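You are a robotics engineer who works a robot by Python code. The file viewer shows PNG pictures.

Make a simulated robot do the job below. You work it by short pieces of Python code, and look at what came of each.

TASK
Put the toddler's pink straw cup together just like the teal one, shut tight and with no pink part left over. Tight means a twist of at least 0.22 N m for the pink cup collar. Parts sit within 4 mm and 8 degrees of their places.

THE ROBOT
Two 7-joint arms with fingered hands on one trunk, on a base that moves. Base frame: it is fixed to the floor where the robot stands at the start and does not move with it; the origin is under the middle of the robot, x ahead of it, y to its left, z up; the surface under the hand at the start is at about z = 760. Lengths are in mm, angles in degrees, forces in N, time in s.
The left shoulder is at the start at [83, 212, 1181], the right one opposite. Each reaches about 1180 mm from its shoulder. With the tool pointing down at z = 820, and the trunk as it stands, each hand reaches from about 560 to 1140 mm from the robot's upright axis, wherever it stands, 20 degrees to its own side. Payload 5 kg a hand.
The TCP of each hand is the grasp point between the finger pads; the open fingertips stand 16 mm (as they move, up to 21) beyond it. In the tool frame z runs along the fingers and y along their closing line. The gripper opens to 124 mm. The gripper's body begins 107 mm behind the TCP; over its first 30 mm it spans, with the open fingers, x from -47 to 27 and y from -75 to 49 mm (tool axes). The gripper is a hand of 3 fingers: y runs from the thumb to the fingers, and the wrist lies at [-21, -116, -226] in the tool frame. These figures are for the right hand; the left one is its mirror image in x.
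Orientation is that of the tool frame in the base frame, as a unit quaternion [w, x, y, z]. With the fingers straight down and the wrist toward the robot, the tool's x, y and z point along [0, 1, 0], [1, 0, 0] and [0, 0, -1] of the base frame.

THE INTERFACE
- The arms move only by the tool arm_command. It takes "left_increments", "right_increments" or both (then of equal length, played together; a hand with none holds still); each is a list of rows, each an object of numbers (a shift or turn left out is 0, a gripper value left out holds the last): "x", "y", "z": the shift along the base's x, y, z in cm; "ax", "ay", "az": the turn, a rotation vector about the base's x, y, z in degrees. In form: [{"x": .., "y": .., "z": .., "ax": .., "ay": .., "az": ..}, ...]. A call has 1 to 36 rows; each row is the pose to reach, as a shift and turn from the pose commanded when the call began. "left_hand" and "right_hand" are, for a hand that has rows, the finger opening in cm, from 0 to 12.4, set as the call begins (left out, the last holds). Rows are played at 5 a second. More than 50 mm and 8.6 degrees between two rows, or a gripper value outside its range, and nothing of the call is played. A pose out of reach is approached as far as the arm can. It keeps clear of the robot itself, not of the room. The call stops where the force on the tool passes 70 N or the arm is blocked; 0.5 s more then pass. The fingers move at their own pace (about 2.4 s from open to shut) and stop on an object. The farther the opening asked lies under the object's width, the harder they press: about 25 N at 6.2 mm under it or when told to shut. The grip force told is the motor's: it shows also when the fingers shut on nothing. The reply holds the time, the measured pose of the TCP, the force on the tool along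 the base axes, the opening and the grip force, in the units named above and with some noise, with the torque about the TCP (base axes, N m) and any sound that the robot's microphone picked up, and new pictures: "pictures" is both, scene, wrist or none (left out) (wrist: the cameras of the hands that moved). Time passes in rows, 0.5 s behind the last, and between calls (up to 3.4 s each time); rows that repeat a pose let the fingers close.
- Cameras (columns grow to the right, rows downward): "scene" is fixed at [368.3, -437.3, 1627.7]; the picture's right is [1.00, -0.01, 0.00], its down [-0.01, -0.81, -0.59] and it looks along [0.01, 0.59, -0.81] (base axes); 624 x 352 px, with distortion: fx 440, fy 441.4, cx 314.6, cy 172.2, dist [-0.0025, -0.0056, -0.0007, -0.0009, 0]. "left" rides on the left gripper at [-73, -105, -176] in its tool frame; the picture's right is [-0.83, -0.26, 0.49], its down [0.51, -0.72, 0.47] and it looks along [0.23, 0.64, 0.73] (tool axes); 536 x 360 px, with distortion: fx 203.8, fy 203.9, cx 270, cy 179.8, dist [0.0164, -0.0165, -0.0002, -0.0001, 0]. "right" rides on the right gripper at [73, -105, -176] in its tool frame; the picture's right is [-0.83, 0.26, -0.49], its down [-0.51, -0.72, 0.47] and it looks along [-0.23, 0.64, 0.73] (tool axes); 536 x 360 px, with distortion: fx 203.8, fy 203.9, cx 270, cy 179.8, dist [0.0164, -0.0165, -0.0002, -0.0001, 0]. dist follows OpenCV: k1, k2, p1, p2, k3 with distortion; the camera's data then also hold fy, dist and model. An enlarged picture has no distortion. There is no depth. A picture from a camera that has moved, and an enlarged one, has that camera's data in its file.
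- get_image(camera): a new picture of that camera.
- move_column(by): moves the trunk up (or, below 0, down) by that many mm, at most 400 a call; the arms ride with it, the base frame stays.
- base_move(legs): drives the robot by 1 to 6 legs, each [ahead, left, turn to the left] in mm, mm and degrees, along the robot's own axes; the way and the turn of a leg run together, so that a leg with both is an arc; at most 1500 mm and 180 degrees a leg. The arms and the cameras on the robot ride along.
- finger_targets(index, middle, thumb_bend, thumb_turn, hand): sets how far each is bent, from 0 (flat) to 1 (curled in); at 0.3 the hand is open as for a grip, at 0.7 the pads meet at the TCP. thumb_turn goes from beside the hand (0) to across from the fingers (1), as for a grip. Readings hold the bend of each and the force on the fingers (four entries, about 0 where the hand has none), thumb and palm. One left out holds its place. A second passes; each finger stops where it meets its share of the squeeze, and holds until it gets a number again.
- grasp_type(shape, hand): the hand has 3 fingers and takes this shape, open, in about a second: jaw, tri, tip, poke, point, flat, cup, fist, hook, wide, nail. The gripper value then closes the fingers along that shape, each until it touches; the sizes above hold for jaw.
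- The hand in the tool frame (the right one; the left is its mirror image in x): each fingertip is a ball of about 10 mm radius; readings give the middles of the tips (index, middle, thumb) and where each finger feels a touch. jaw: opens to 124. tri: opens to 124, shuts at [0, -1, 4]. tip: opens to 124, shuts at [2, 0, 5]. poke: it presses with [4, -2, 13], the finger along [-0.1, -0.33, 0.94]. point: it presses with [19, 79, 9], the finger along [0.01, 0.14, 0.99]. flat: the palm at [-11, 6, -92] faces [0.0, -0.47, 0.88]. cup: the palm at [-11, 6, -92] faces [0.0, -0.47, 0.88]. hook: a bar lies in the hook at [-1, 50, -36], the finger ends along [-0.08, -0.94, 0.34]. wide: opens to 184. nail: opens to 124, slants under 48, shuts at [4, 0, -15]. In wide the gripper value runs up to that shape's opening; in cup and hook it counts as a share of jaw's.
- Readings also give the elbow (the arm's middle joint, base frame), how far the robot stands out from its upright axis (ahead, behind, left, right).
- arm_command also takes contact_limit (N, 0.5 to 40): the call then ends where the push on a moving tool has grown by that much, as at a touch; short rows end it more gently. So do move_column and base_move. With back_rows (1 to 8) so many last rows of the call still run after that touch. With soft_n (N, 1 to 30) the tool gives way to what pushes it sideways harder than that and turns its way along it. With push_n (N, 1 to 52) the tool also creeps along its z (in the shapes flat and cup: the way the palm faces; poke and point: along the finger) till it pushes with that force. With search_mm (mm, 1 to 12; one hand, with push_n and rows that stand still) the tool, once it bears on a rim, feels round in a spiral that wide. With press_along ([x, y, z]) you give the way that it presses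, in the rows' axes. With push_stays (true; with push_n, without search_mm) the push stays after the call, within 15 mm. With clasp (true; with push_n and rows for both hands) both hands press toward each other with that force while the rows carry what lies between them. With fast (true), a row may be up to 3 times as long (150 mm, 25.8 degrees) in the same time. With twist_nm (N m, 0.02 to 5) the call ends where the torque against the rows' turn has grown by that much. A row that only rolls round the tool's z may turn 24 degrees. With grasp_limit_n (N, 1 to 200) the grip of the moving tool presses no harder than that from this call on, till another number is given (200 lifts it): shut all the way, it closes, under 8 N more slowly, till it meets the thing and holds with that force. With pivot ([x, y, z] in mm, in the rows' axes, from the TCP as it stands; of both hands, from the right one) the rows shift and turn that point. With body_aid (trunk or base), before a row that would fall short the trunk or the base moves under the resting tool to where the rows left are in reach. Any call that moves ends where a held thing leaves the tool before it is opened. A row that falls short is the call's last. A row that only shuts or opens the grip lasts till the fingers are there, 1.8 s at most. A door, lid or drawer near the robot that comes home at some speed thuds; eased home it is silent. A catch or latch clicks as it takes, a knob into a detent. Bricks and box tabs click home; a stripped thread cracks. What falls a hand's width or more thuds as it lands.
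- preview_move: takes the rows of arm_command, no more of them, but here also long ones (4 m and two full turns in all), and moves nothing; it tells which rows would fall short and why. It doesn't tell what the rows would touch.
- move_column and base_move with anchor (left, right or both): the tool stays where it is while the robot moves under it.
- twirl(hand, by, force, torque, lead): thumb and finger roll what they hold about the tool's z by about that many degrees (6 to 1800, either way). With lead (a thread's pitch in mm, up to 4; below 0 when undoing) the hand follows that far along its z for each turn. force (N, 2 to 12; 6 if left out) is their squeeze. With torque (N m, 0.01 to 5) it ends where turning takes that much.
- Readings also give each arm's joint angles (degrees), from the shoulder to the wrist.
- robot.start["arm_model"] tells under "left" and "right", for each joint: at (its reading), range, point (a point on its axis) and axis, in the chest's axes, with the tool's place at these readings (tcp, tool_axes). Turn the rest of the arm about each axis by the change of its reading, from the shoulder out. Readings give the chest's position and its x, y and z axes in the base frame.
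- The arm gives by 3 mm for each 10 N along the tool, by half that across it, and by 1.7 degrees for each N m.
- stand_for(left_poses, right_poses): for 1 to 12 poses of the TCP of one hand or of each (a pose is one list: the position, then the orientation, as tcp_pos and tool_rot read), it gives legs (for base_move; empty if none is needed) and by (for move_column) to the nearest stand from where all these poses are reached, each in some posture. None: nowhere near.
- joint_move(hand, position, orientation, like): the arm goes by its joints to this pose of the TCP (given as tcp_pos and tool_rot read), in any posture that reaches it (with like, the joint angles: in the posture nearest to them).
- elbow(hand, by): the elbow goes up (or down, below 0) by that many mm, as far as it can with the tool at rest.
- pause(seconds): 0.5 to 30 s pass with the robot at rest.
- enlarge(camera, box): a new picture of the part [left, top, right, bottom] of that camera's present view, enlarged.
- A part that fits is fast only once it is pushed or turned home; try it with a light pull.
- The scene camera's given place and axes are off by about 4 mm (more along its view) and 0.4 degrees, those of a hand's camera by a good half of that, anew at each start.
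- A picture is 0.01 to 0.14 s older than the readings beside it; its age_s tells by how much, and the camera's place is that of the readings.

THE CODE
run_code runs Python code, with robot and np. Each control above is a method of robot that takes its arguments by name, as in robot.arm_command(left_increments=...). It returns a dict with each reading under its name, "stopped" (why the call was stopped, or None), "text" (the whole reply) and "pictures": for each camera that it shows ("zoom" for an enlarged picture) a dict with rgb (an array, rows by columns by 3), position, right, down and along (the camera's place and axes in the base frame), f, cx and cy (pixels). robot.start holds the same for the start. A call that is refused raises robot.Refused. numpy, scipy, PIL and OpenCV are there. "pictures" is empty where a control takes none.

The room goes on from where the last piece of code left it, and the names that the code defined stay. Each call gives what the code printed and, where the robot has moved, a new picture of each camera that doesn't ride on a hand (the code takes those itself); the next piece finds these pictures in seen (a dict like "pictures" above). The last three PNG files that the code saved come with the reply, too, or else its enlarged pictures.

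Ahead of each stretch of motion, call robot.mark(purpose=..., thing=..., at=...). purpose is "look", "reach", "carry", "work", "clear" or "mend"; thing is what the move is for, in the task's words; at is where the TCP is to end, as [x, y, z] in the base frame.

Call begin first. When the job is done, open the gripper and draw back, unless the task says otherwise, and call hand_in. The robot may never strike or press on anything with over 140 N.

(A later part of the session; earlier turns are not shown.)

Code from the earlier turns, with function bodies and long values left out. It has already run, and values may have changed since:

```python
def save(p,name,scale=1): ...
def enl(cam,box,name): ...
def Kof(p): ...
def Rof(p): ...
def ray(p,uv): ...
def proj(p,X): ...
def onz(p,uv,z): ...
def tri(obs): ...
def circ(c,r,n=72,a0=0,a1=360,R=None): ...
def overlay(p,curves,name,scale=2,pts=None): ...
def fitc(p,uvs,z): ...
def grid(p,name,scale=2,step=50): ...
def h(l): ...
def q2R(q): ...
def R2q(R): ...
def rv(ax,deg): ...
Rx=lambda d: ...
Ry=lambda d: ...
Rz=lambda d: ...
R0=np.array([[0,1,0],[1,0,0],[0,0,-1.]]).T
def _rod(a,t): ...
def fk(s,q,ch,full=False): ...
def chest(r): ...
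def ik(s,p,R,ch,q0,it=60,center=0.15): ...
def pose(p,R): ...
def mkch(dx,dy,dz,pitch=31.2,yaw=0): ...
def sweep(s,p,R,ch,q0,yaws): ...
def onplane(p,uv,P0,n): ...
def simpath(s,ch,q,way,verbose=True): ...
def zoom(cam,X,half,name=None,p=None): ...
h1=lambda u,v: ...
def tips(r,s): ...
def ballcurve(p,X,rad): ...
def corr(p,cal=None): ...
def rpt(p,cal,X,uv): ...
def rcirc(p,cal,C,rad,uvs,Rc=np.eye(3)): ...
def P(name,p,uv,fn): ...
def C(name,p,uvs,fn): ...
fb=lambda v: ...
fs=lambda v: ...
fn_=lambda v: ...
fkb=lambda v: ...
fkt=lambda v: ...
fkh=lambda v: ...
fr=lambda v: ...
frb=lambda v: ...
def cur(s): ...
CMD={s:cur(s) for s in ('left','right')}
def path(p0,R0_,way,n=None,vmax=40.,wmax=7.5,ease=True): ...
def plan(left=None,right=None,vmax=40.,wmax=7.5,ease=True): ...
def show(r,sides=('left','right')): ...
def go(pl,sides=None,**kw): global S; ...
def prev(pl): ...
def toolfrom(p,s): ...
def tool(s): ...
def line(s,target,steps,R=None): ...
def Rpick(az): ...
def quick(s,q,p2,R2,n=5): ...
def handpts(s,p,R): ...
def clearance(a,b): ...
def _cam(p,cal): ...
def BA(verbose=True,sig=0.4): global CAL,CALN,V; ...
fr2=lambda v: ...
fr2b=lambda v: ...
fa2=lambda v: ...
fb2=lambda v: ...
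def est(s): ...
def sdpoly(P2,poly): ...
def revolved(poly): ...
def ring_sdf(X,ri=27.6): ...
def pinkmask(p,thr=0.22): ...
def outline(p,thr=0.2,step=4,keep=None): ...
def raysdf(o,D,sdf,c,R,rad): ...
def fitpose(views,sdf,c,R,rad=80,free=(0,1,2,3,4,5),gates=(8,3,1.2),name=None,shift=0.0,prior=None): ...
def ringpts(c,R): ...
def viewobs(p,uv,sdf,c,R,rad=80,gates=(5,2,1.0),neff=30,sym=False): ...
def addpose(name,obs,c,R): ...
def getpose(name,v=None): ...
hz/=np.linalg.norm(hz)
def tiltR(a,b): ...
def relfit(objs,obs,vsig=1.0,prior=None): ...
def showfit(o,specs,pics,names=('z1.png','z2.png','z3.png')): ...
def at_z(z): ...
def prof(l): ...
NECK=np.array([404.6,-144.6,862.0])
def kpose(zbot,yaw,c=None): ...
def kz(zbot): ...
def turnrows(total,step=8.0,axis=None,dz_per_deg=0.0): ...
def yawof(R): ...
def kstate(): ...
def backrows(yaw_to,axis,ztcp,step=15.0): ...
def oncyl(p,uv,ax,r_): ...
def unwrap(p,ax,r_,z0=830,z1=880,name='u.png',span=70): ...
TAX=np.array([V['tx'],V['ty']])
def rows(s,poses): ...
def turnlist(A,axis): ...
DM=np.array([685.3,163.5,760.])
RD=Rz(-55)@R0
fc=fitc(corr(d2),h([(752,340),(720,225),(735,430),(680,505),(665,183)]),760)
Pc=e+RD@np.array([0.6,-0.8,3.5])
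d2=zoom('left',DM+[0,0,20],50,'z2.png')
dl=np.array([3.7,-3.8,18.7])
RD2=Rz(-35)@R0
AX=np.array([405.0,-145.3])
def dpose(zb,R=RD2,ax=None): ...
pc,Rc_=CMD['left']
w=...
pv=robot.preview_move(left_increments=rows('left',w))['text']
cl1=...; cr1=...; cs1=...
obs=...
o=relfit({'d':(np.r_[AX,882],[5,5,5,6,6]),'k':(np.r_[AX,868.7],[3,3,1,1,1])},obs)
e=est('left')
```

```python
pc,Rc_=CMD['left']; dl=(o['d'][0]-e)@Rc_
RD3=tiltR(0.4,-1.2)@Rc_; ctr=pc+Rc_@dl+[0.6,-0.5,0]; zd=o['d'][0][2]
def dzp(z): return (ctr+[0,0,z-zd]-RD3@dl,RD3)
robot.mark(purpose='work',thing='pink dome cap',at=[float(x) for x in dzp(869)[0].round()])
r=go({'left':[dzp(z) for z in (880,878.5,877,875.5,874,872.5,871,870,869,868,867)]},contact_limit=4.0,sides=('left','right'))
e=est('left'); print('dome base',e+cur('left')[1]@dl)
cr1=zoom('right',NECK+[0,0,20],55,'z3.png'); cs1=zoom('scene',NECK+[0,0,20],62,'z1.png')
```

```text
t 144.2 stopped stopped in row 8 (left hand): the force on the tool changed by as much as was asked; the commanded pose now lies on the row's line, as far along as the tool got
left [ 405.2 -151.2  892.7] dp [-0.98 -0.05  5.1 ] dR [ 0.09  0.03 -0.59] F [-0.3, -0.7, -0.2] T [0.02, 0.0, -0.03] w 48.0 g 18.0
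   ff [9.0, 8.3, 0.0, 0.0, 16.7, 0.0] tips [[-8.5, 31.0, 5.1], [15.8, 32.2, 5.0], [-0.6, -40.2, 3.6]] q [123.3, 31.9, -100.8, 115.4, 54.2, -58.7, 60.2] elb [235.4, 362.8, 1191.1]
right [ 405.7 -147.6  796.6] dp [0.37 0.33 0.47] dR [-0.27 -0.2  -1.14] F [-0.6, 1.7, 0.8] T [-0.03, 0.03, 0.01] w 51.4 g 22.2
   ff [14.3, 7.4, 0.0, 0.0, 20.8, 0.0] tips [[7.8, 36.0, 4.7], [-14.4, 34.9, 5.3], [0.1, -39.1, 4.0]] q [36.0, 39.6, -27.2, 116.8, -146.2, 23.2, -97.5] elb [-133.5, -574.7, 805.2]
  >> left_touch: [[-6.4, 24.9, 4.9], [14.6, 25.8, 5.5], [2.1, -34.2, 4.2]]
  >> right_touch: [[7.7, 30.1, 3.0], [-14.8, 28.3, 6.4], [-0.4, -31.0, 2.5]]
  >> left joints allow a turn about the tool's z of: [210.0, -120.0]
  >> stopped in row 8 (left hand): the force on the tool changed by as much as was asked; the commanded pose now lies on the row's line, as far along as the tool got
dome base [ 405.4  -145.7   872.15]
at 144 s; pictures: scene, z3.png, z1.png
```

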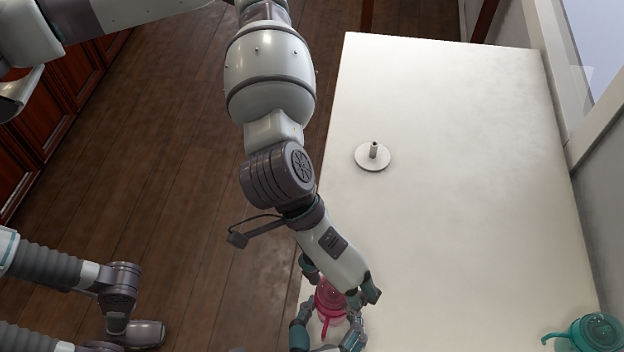

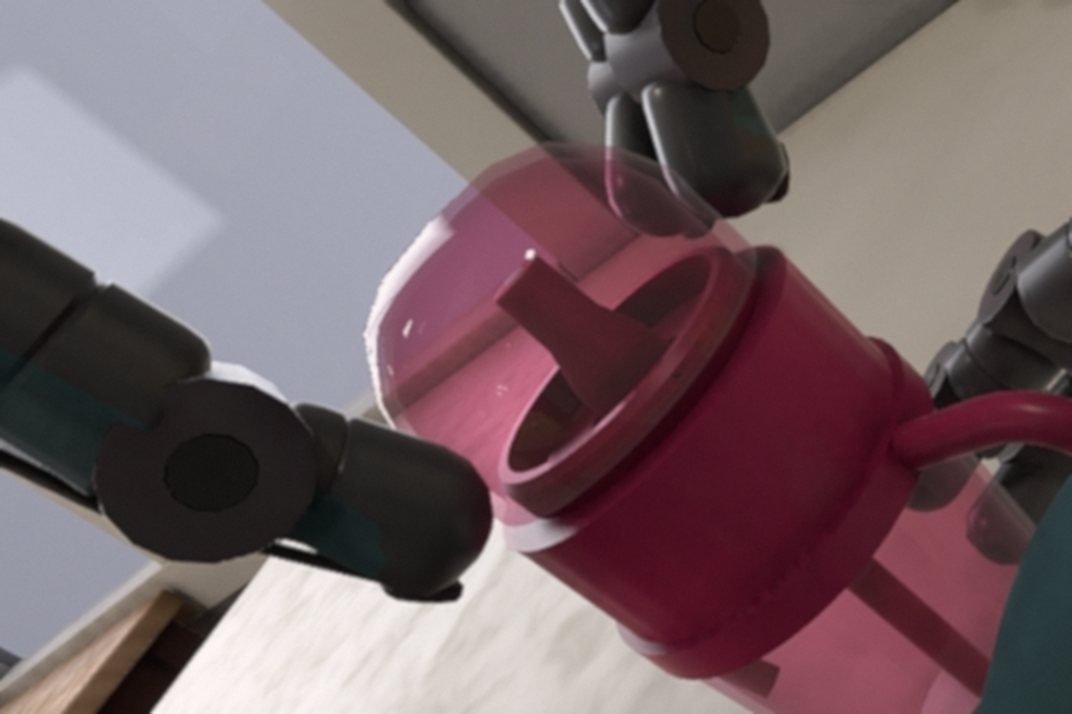

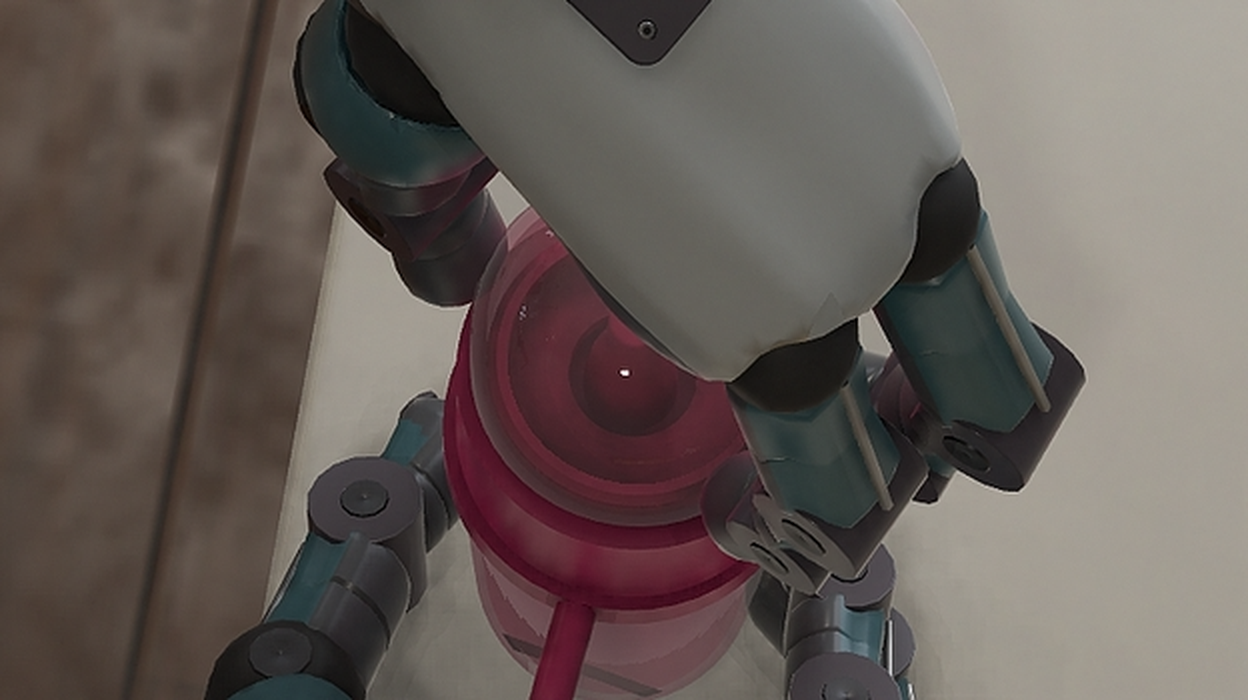

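```python
CMD['left']=(e.copy(),CMD['left'][1])
r=go({'left':[CMD['left']]*8},push_n=14.0,sides=('left','right'))
e=est('left'); print('dome base',e+cur('left')[1]@dl)
cr1=zoom('right',NECK+[0,0,20],55,'z3.png'); cs1=zoom('scene',NECK+[0,0,20],62,'z1.png')
```

```text
t 146.0 stopped None
left [ 404.5 -150.5  886.5] dp [-0.9   0.74 -5.16] dR [ 0.1 -0.2  0.1] F [-1.0, 0.5, 14.6] T [0.14, 0.11, 0.02] w 48.7 g 18.1
   ff [9.4, 9.5, 0.1, 0.0, 18.6, 0.1] tips [[-7.9, 30.6, 4.6], [15.2, 31.1, 5.3], [-0.6, -40.2, 3.6]] q [122.7, 31.9, -100.8, 115.2, 53.6, -58.7, 60.2] elb [238.3, 360.5, 1186.5]
right [ 405.4 -147.4  796.7] dp [0.07 0.53 0.57] dR [-0.44 -0.12 -1.21] F [1.4, 0.1, 0.3] T [-0.09, 0.02, 0.02] w 51.3 g 22.4
   ff [14.8, 8.0, 0.0, 0.0, 20.5, 0.0] tips [[7.8, 36.0, 4.7], [-16.1, 35.2, 4.6], [-0.7, -38.9, 3.5]] q [36.0, 39.5, -27.2, 116.7, -146.2, 23.3, -97.5] elb [-133.5, -574.7, 805.2]
  >> left_mean force: [-0.21, 0.21, 11.8]
  >> left_touch: [[-5.8, 23.8, 5.2], [14.1, 24.4, 4.7], [1.9, -34.0, 5.0]]
  >> right_mean force: [1.69, 0.27, 0.07]
  >> right_touch: [[7.8, 29.9, 2.8], [-14.8, 27.4, 6.5], [0.3, -30.9, 1.9]]
  >> left joints allow a turn about the tool's z of: [210.0, -120.0]
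  >> heard: snap
dome base [ 404.61 -144.43  867.02]
at 146 s; pictures: scene, z3.png, z1.png
```

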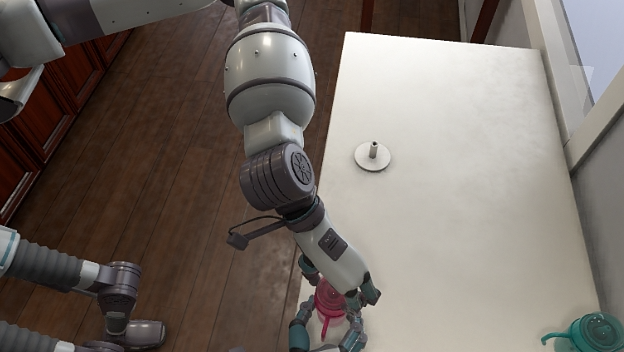

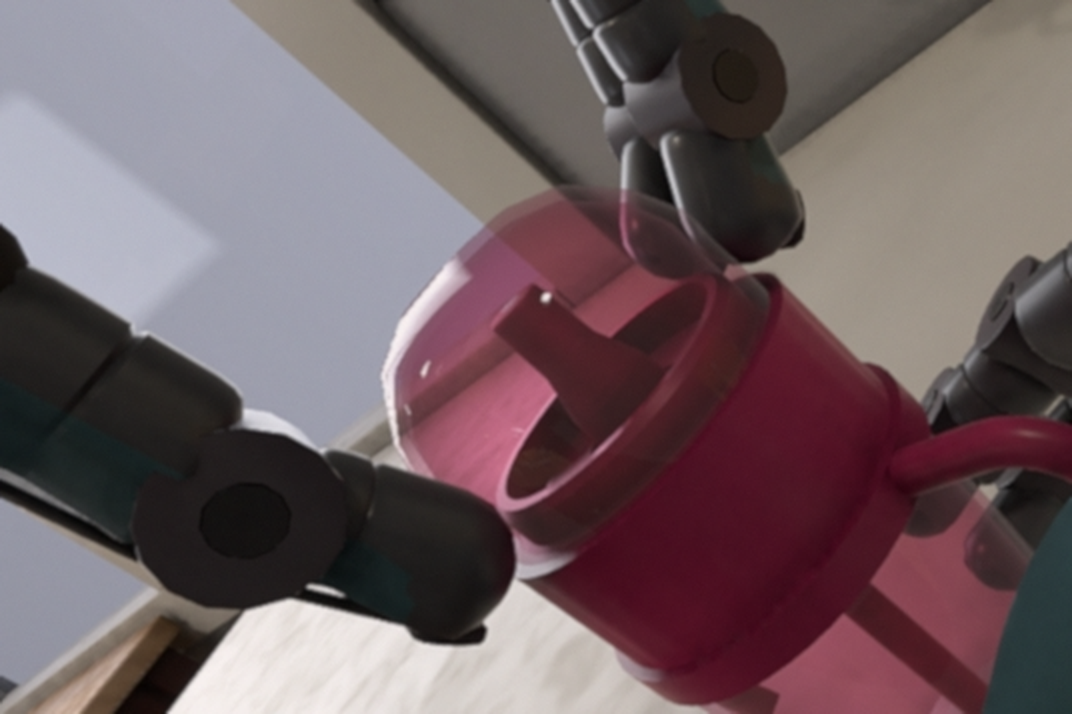

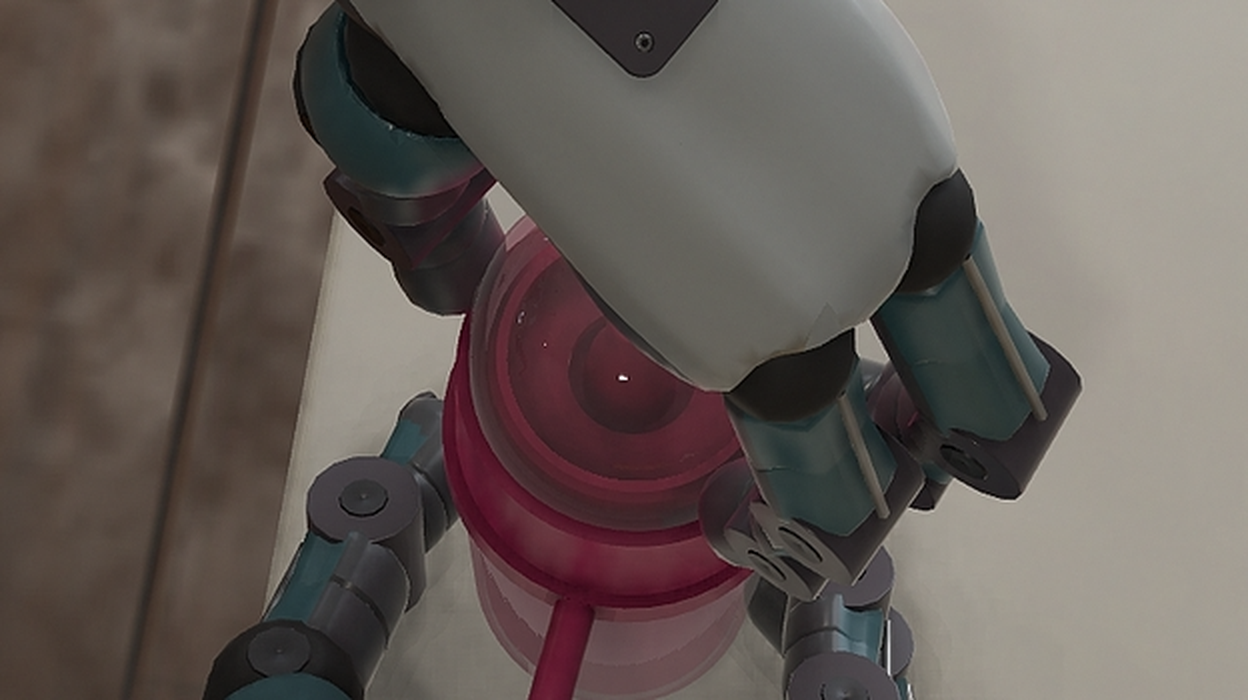

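```python
CMD['left']=(e.copy(),CMD['left'][1]); pc,Rc_=CMD['left']
w=[(pc+[0,0,1.5],Rc_),(pc+[0,0,4],Rc_)]+path(pc+[0,0,4],Rc_,[(pc+[0,0,55],Rc_),(pc+[0,130,95],Rc_)],vmax=30)
robot.mark(purpose='clear',thing='pink dome cap',at=[float(x) for x in w[-1][0].round()])
r=go({'left':w},left_hand=9.0,sides=('left','right'))
cr1=zoom('right',NECK+[0,0,10],60,'z3.png'); cs1=zoom('scene',NECK+[0,0,-20],85,'z1.png'); cl1=zoom('left',NECK+[0,0,-20],85,'z2.png')
```

```text
t 148.7 stopped None
left [405.9 -19.4 975.6] dp [ 1.35  0.6  -5.92] dR [-0.05 -0.15 -0.  ] F [0.1, 0.4, -1.0] T [-0.03, 0.04, 0.01] w 91.1 g 0.1
   ff [0.0, 0.0, 0.0, 0.0, 0.1, 0.0] tips [[-9.5, 55.0, 5.5], [15.2, 54.8, 6.0], [-0.3, -55.9, 3.3]] q [129.4, 48.5, -97.3, 121.3, 67.2, -57.9, 45.6] elb [153.6, 475.6, 1225.8]
right [ 405.7 -147.7  796.6] dp [0.37 0.23 0.47] dR [-0.3  -0.31 -1.14] F [0.4, -0.8, 1.3] T [-0.06, 0.02, -0.01] w 51.4 g 22.3
   ff [14.4, 7.2, 0.1, 0.0, 21.2, 0.0] tips [[7.8, 36.0, 4.7], [-16.1, 35.2, 4.6], [0.8, -37.5, 4.1]] q [35.9, 39.5, -27.1, 116.6, -146.0, 23.0, -97.8] elb [-134.4, -576.6, 806.1]
  >> right_touch: [[8.4, 29.9, 3.2], [-15.6, 28.6, 5.5], [-0.1, -31.5, 2.1]]
  >> left joints allow a turn about the tool's z of: [210.0, -130.0]
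at 149 s; pictures: scene, z3.png, z1.png, z2.png
```

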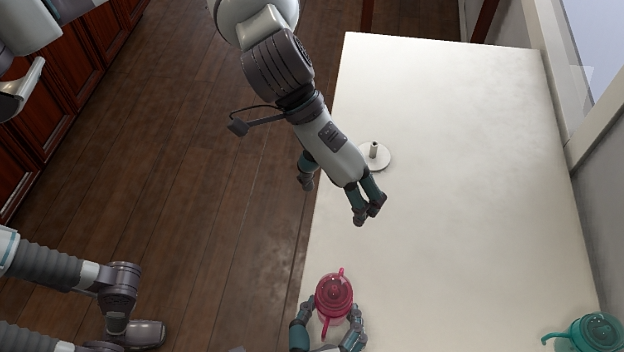

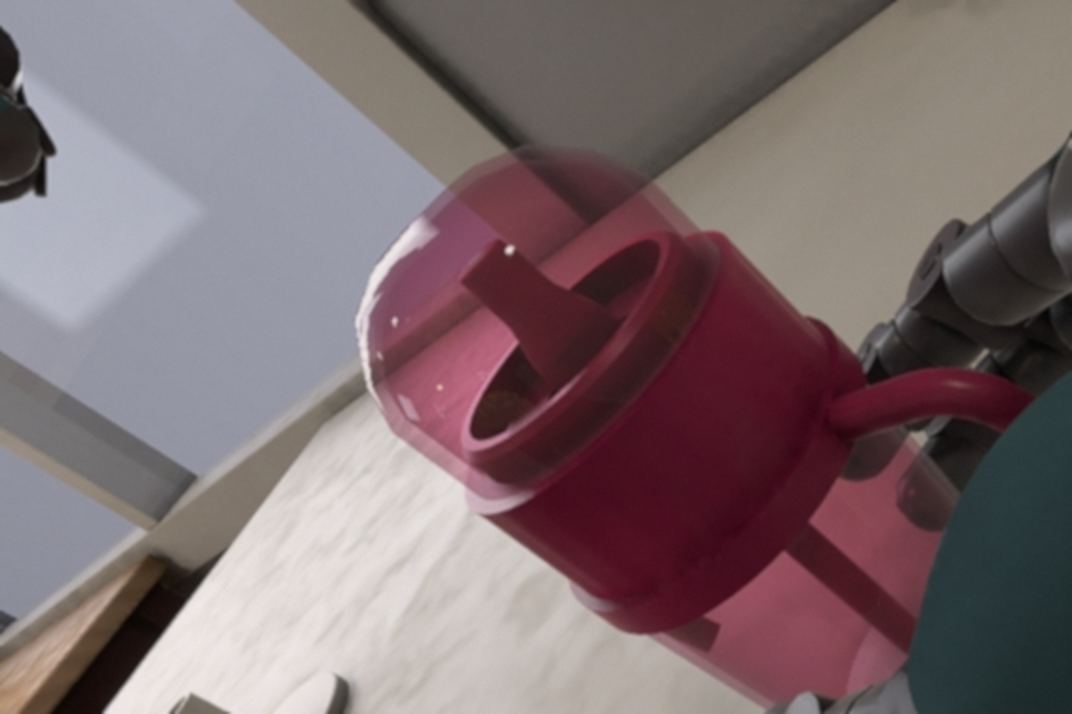

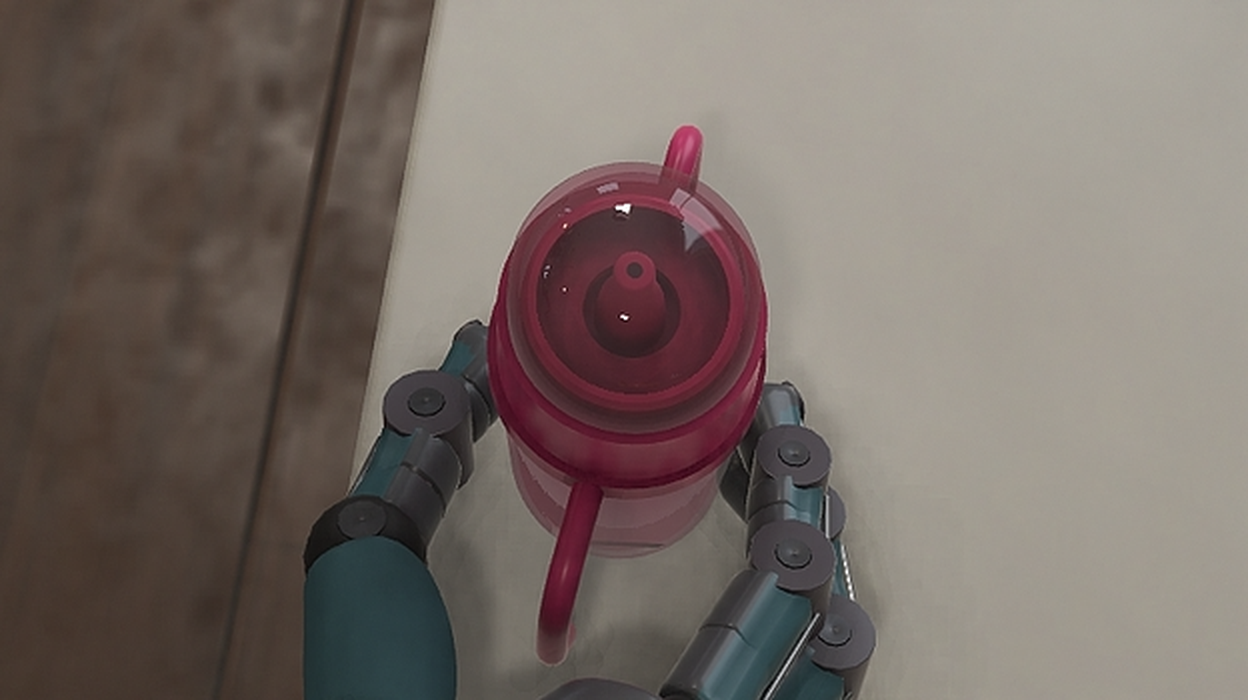

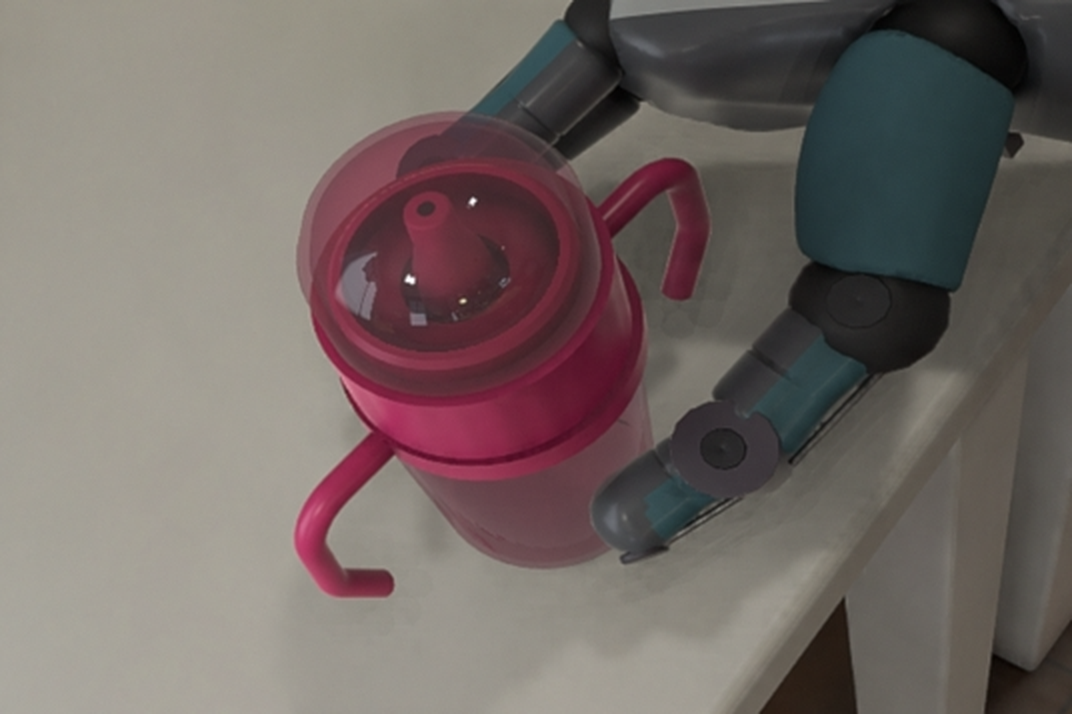

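```python
pc,Rc_=CMD['right']
w=[(pc,Rc_)]*3+path(pc,Rc_,[(pc-70*hz+[0,0,6],Rc_),(pc-135*hz+[0,0,70],Rc_)],vmax=25)
pv=robot.preview_move(right_increments=rows('right',w))['text']; print(pv)
if 'every row' in pv:
    robot.mark(purpose='clear',thing='pink cup body',at=[float(x) for x in w[-1][0].round()])
    r=go({'right':w},right_hand=11.5,sides=('left','right'))
    cr1=zoom('right',NECK+[0,0,-25],90,'z3.png'); cl1=zoom('left',NECK+[0,0,-20],85,'z2.png'); tz2=zoom('right',np.r_[TAX,837],90,'z1.png')
```

```text
every row is in reach
right fingertips at the last pose, as now bent (base frame): [[408.0, -280.0, 872.0], [405.0, -287.0, 850.0], [336.0, -263.0, 865.0]]
t 152.9 stopped None
left [406.  -19.7 975.4] dp [ 1.45  0.3  -6.12] dR [-0.05 -0.15  0.1 ] F [-0.2, -0.6, 0.5] T [-0.01, 0.01, -0.03] w 91.1 g 0.0
   ff [0.0, 0.1, 0.0, 0.1, 0.0, 0.0] tips [[-9.5, 55.0, 5.5], [15.2, 54.8, 6.0], [-0.3, -55.9, 3.3]] q [129.4, 48.4, -97.4, 121.2, 67.2, -58.0, 45.6] elb [155.0, 471.4, 1226.7]
right [ 370.8 -278.8  866.2] dp [ 0.41 -0.47  0.07] dR [-0.1  -0.15 -1.1 ] F [-0.2, 0.5, 0.0] T [-0.02, -0.03, 0.0] w 115.8 g 0.0
   ff [0.0, 0.0, 0.1, 0.0, 0.1, 0.1] tips [[8.4, 68.0, 4.4], [-16.5, 67.3, 4.8], [0.5, -67.5, 2.6]] q [29.1, 62.4, -19.7, 122.6, -131.9, 12.7, -93.8] elb [-168.1, -700.6, 951.1]
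  >> right joints allow a turn about the tool's z of: [360.0, -130.0]
at 153 s; pictures: scene, z3.png, z2.png, z1.png
```

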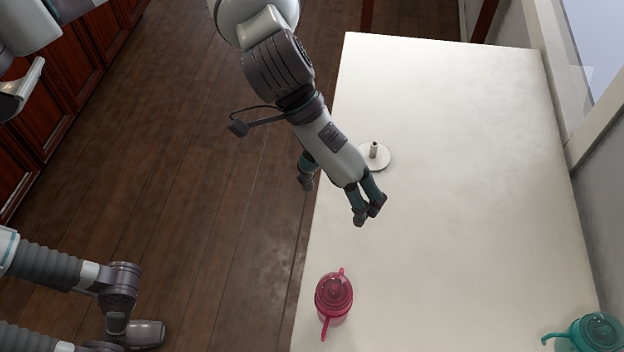

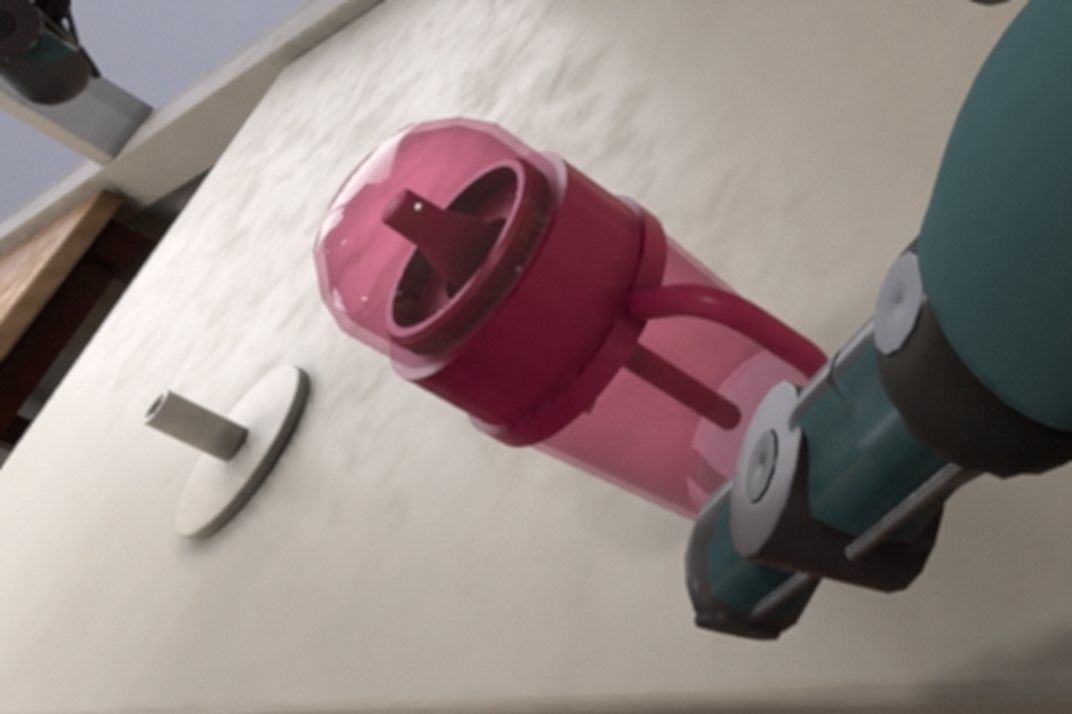

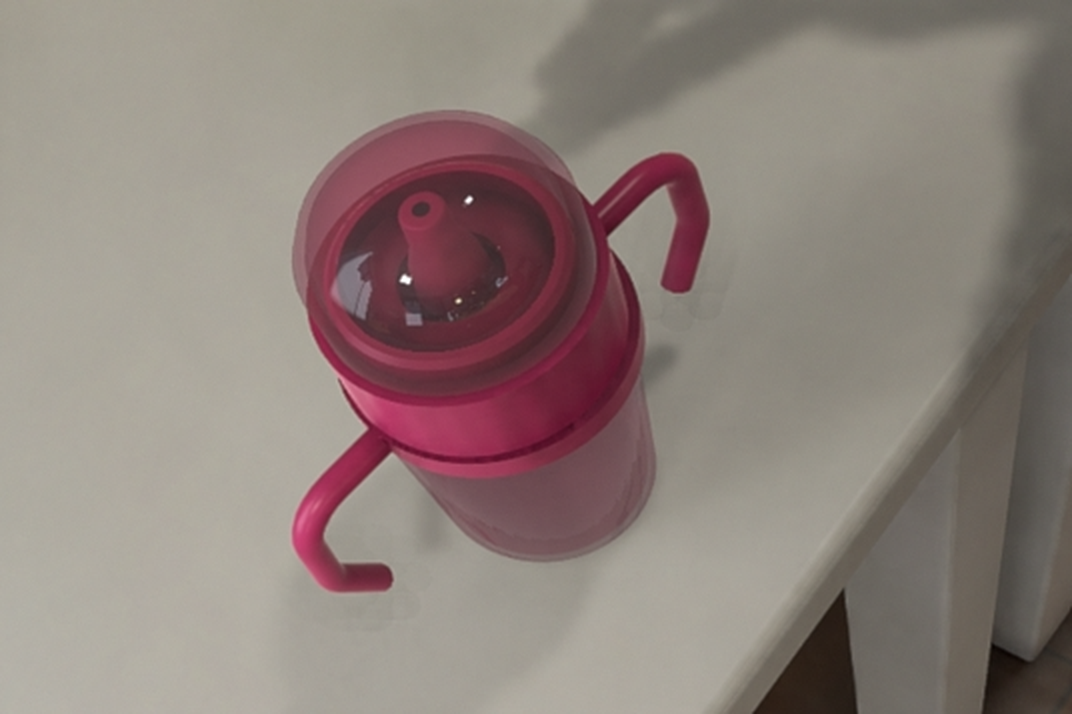

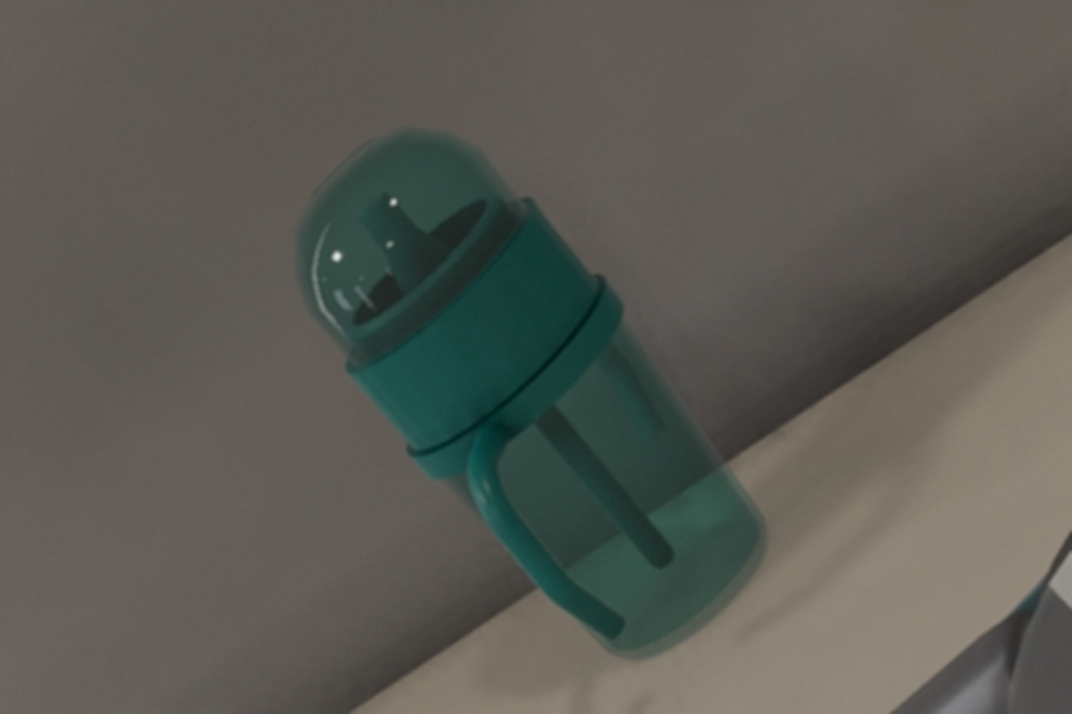

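```python
unwrap(cr1,np.array([405.3,-145.3]),31.5,z0=828,z1=890,name='z1.png')
unwrap(tz2,TAX,31.5,z0=828,z1=890,name='z2.png')
print('pink spout tip',tri([(corr(cr1),h1(398,205)),(corr(cl1),h1(422,209))]),'teal spout z',round(V['tz'],1))
```

```text
pink spout tip (array([ 405. , -147.5,  896.2]), array([0.9, 0.9])) teal spout z 895.8
at 153 s; pictures: z1.png, z2.png
```

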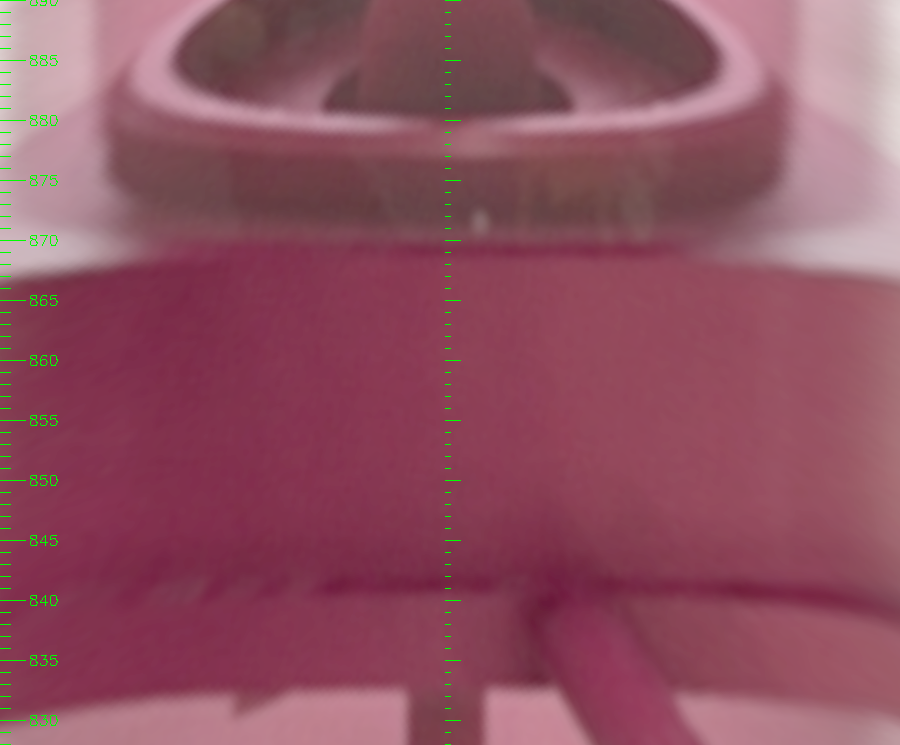

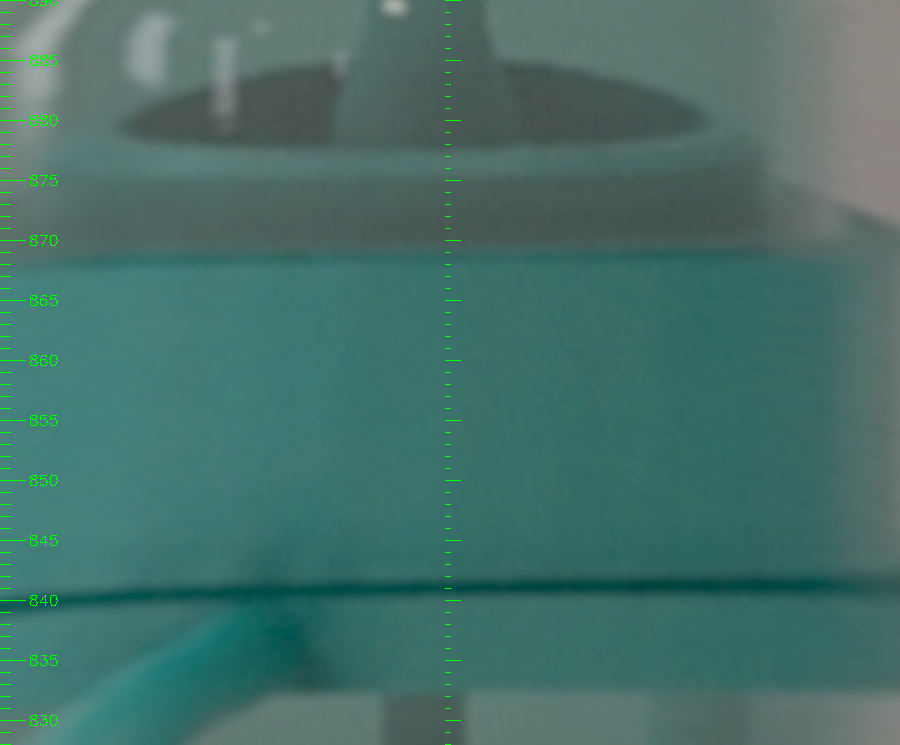

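Request:
hand_in()

```text
Handed in.
```

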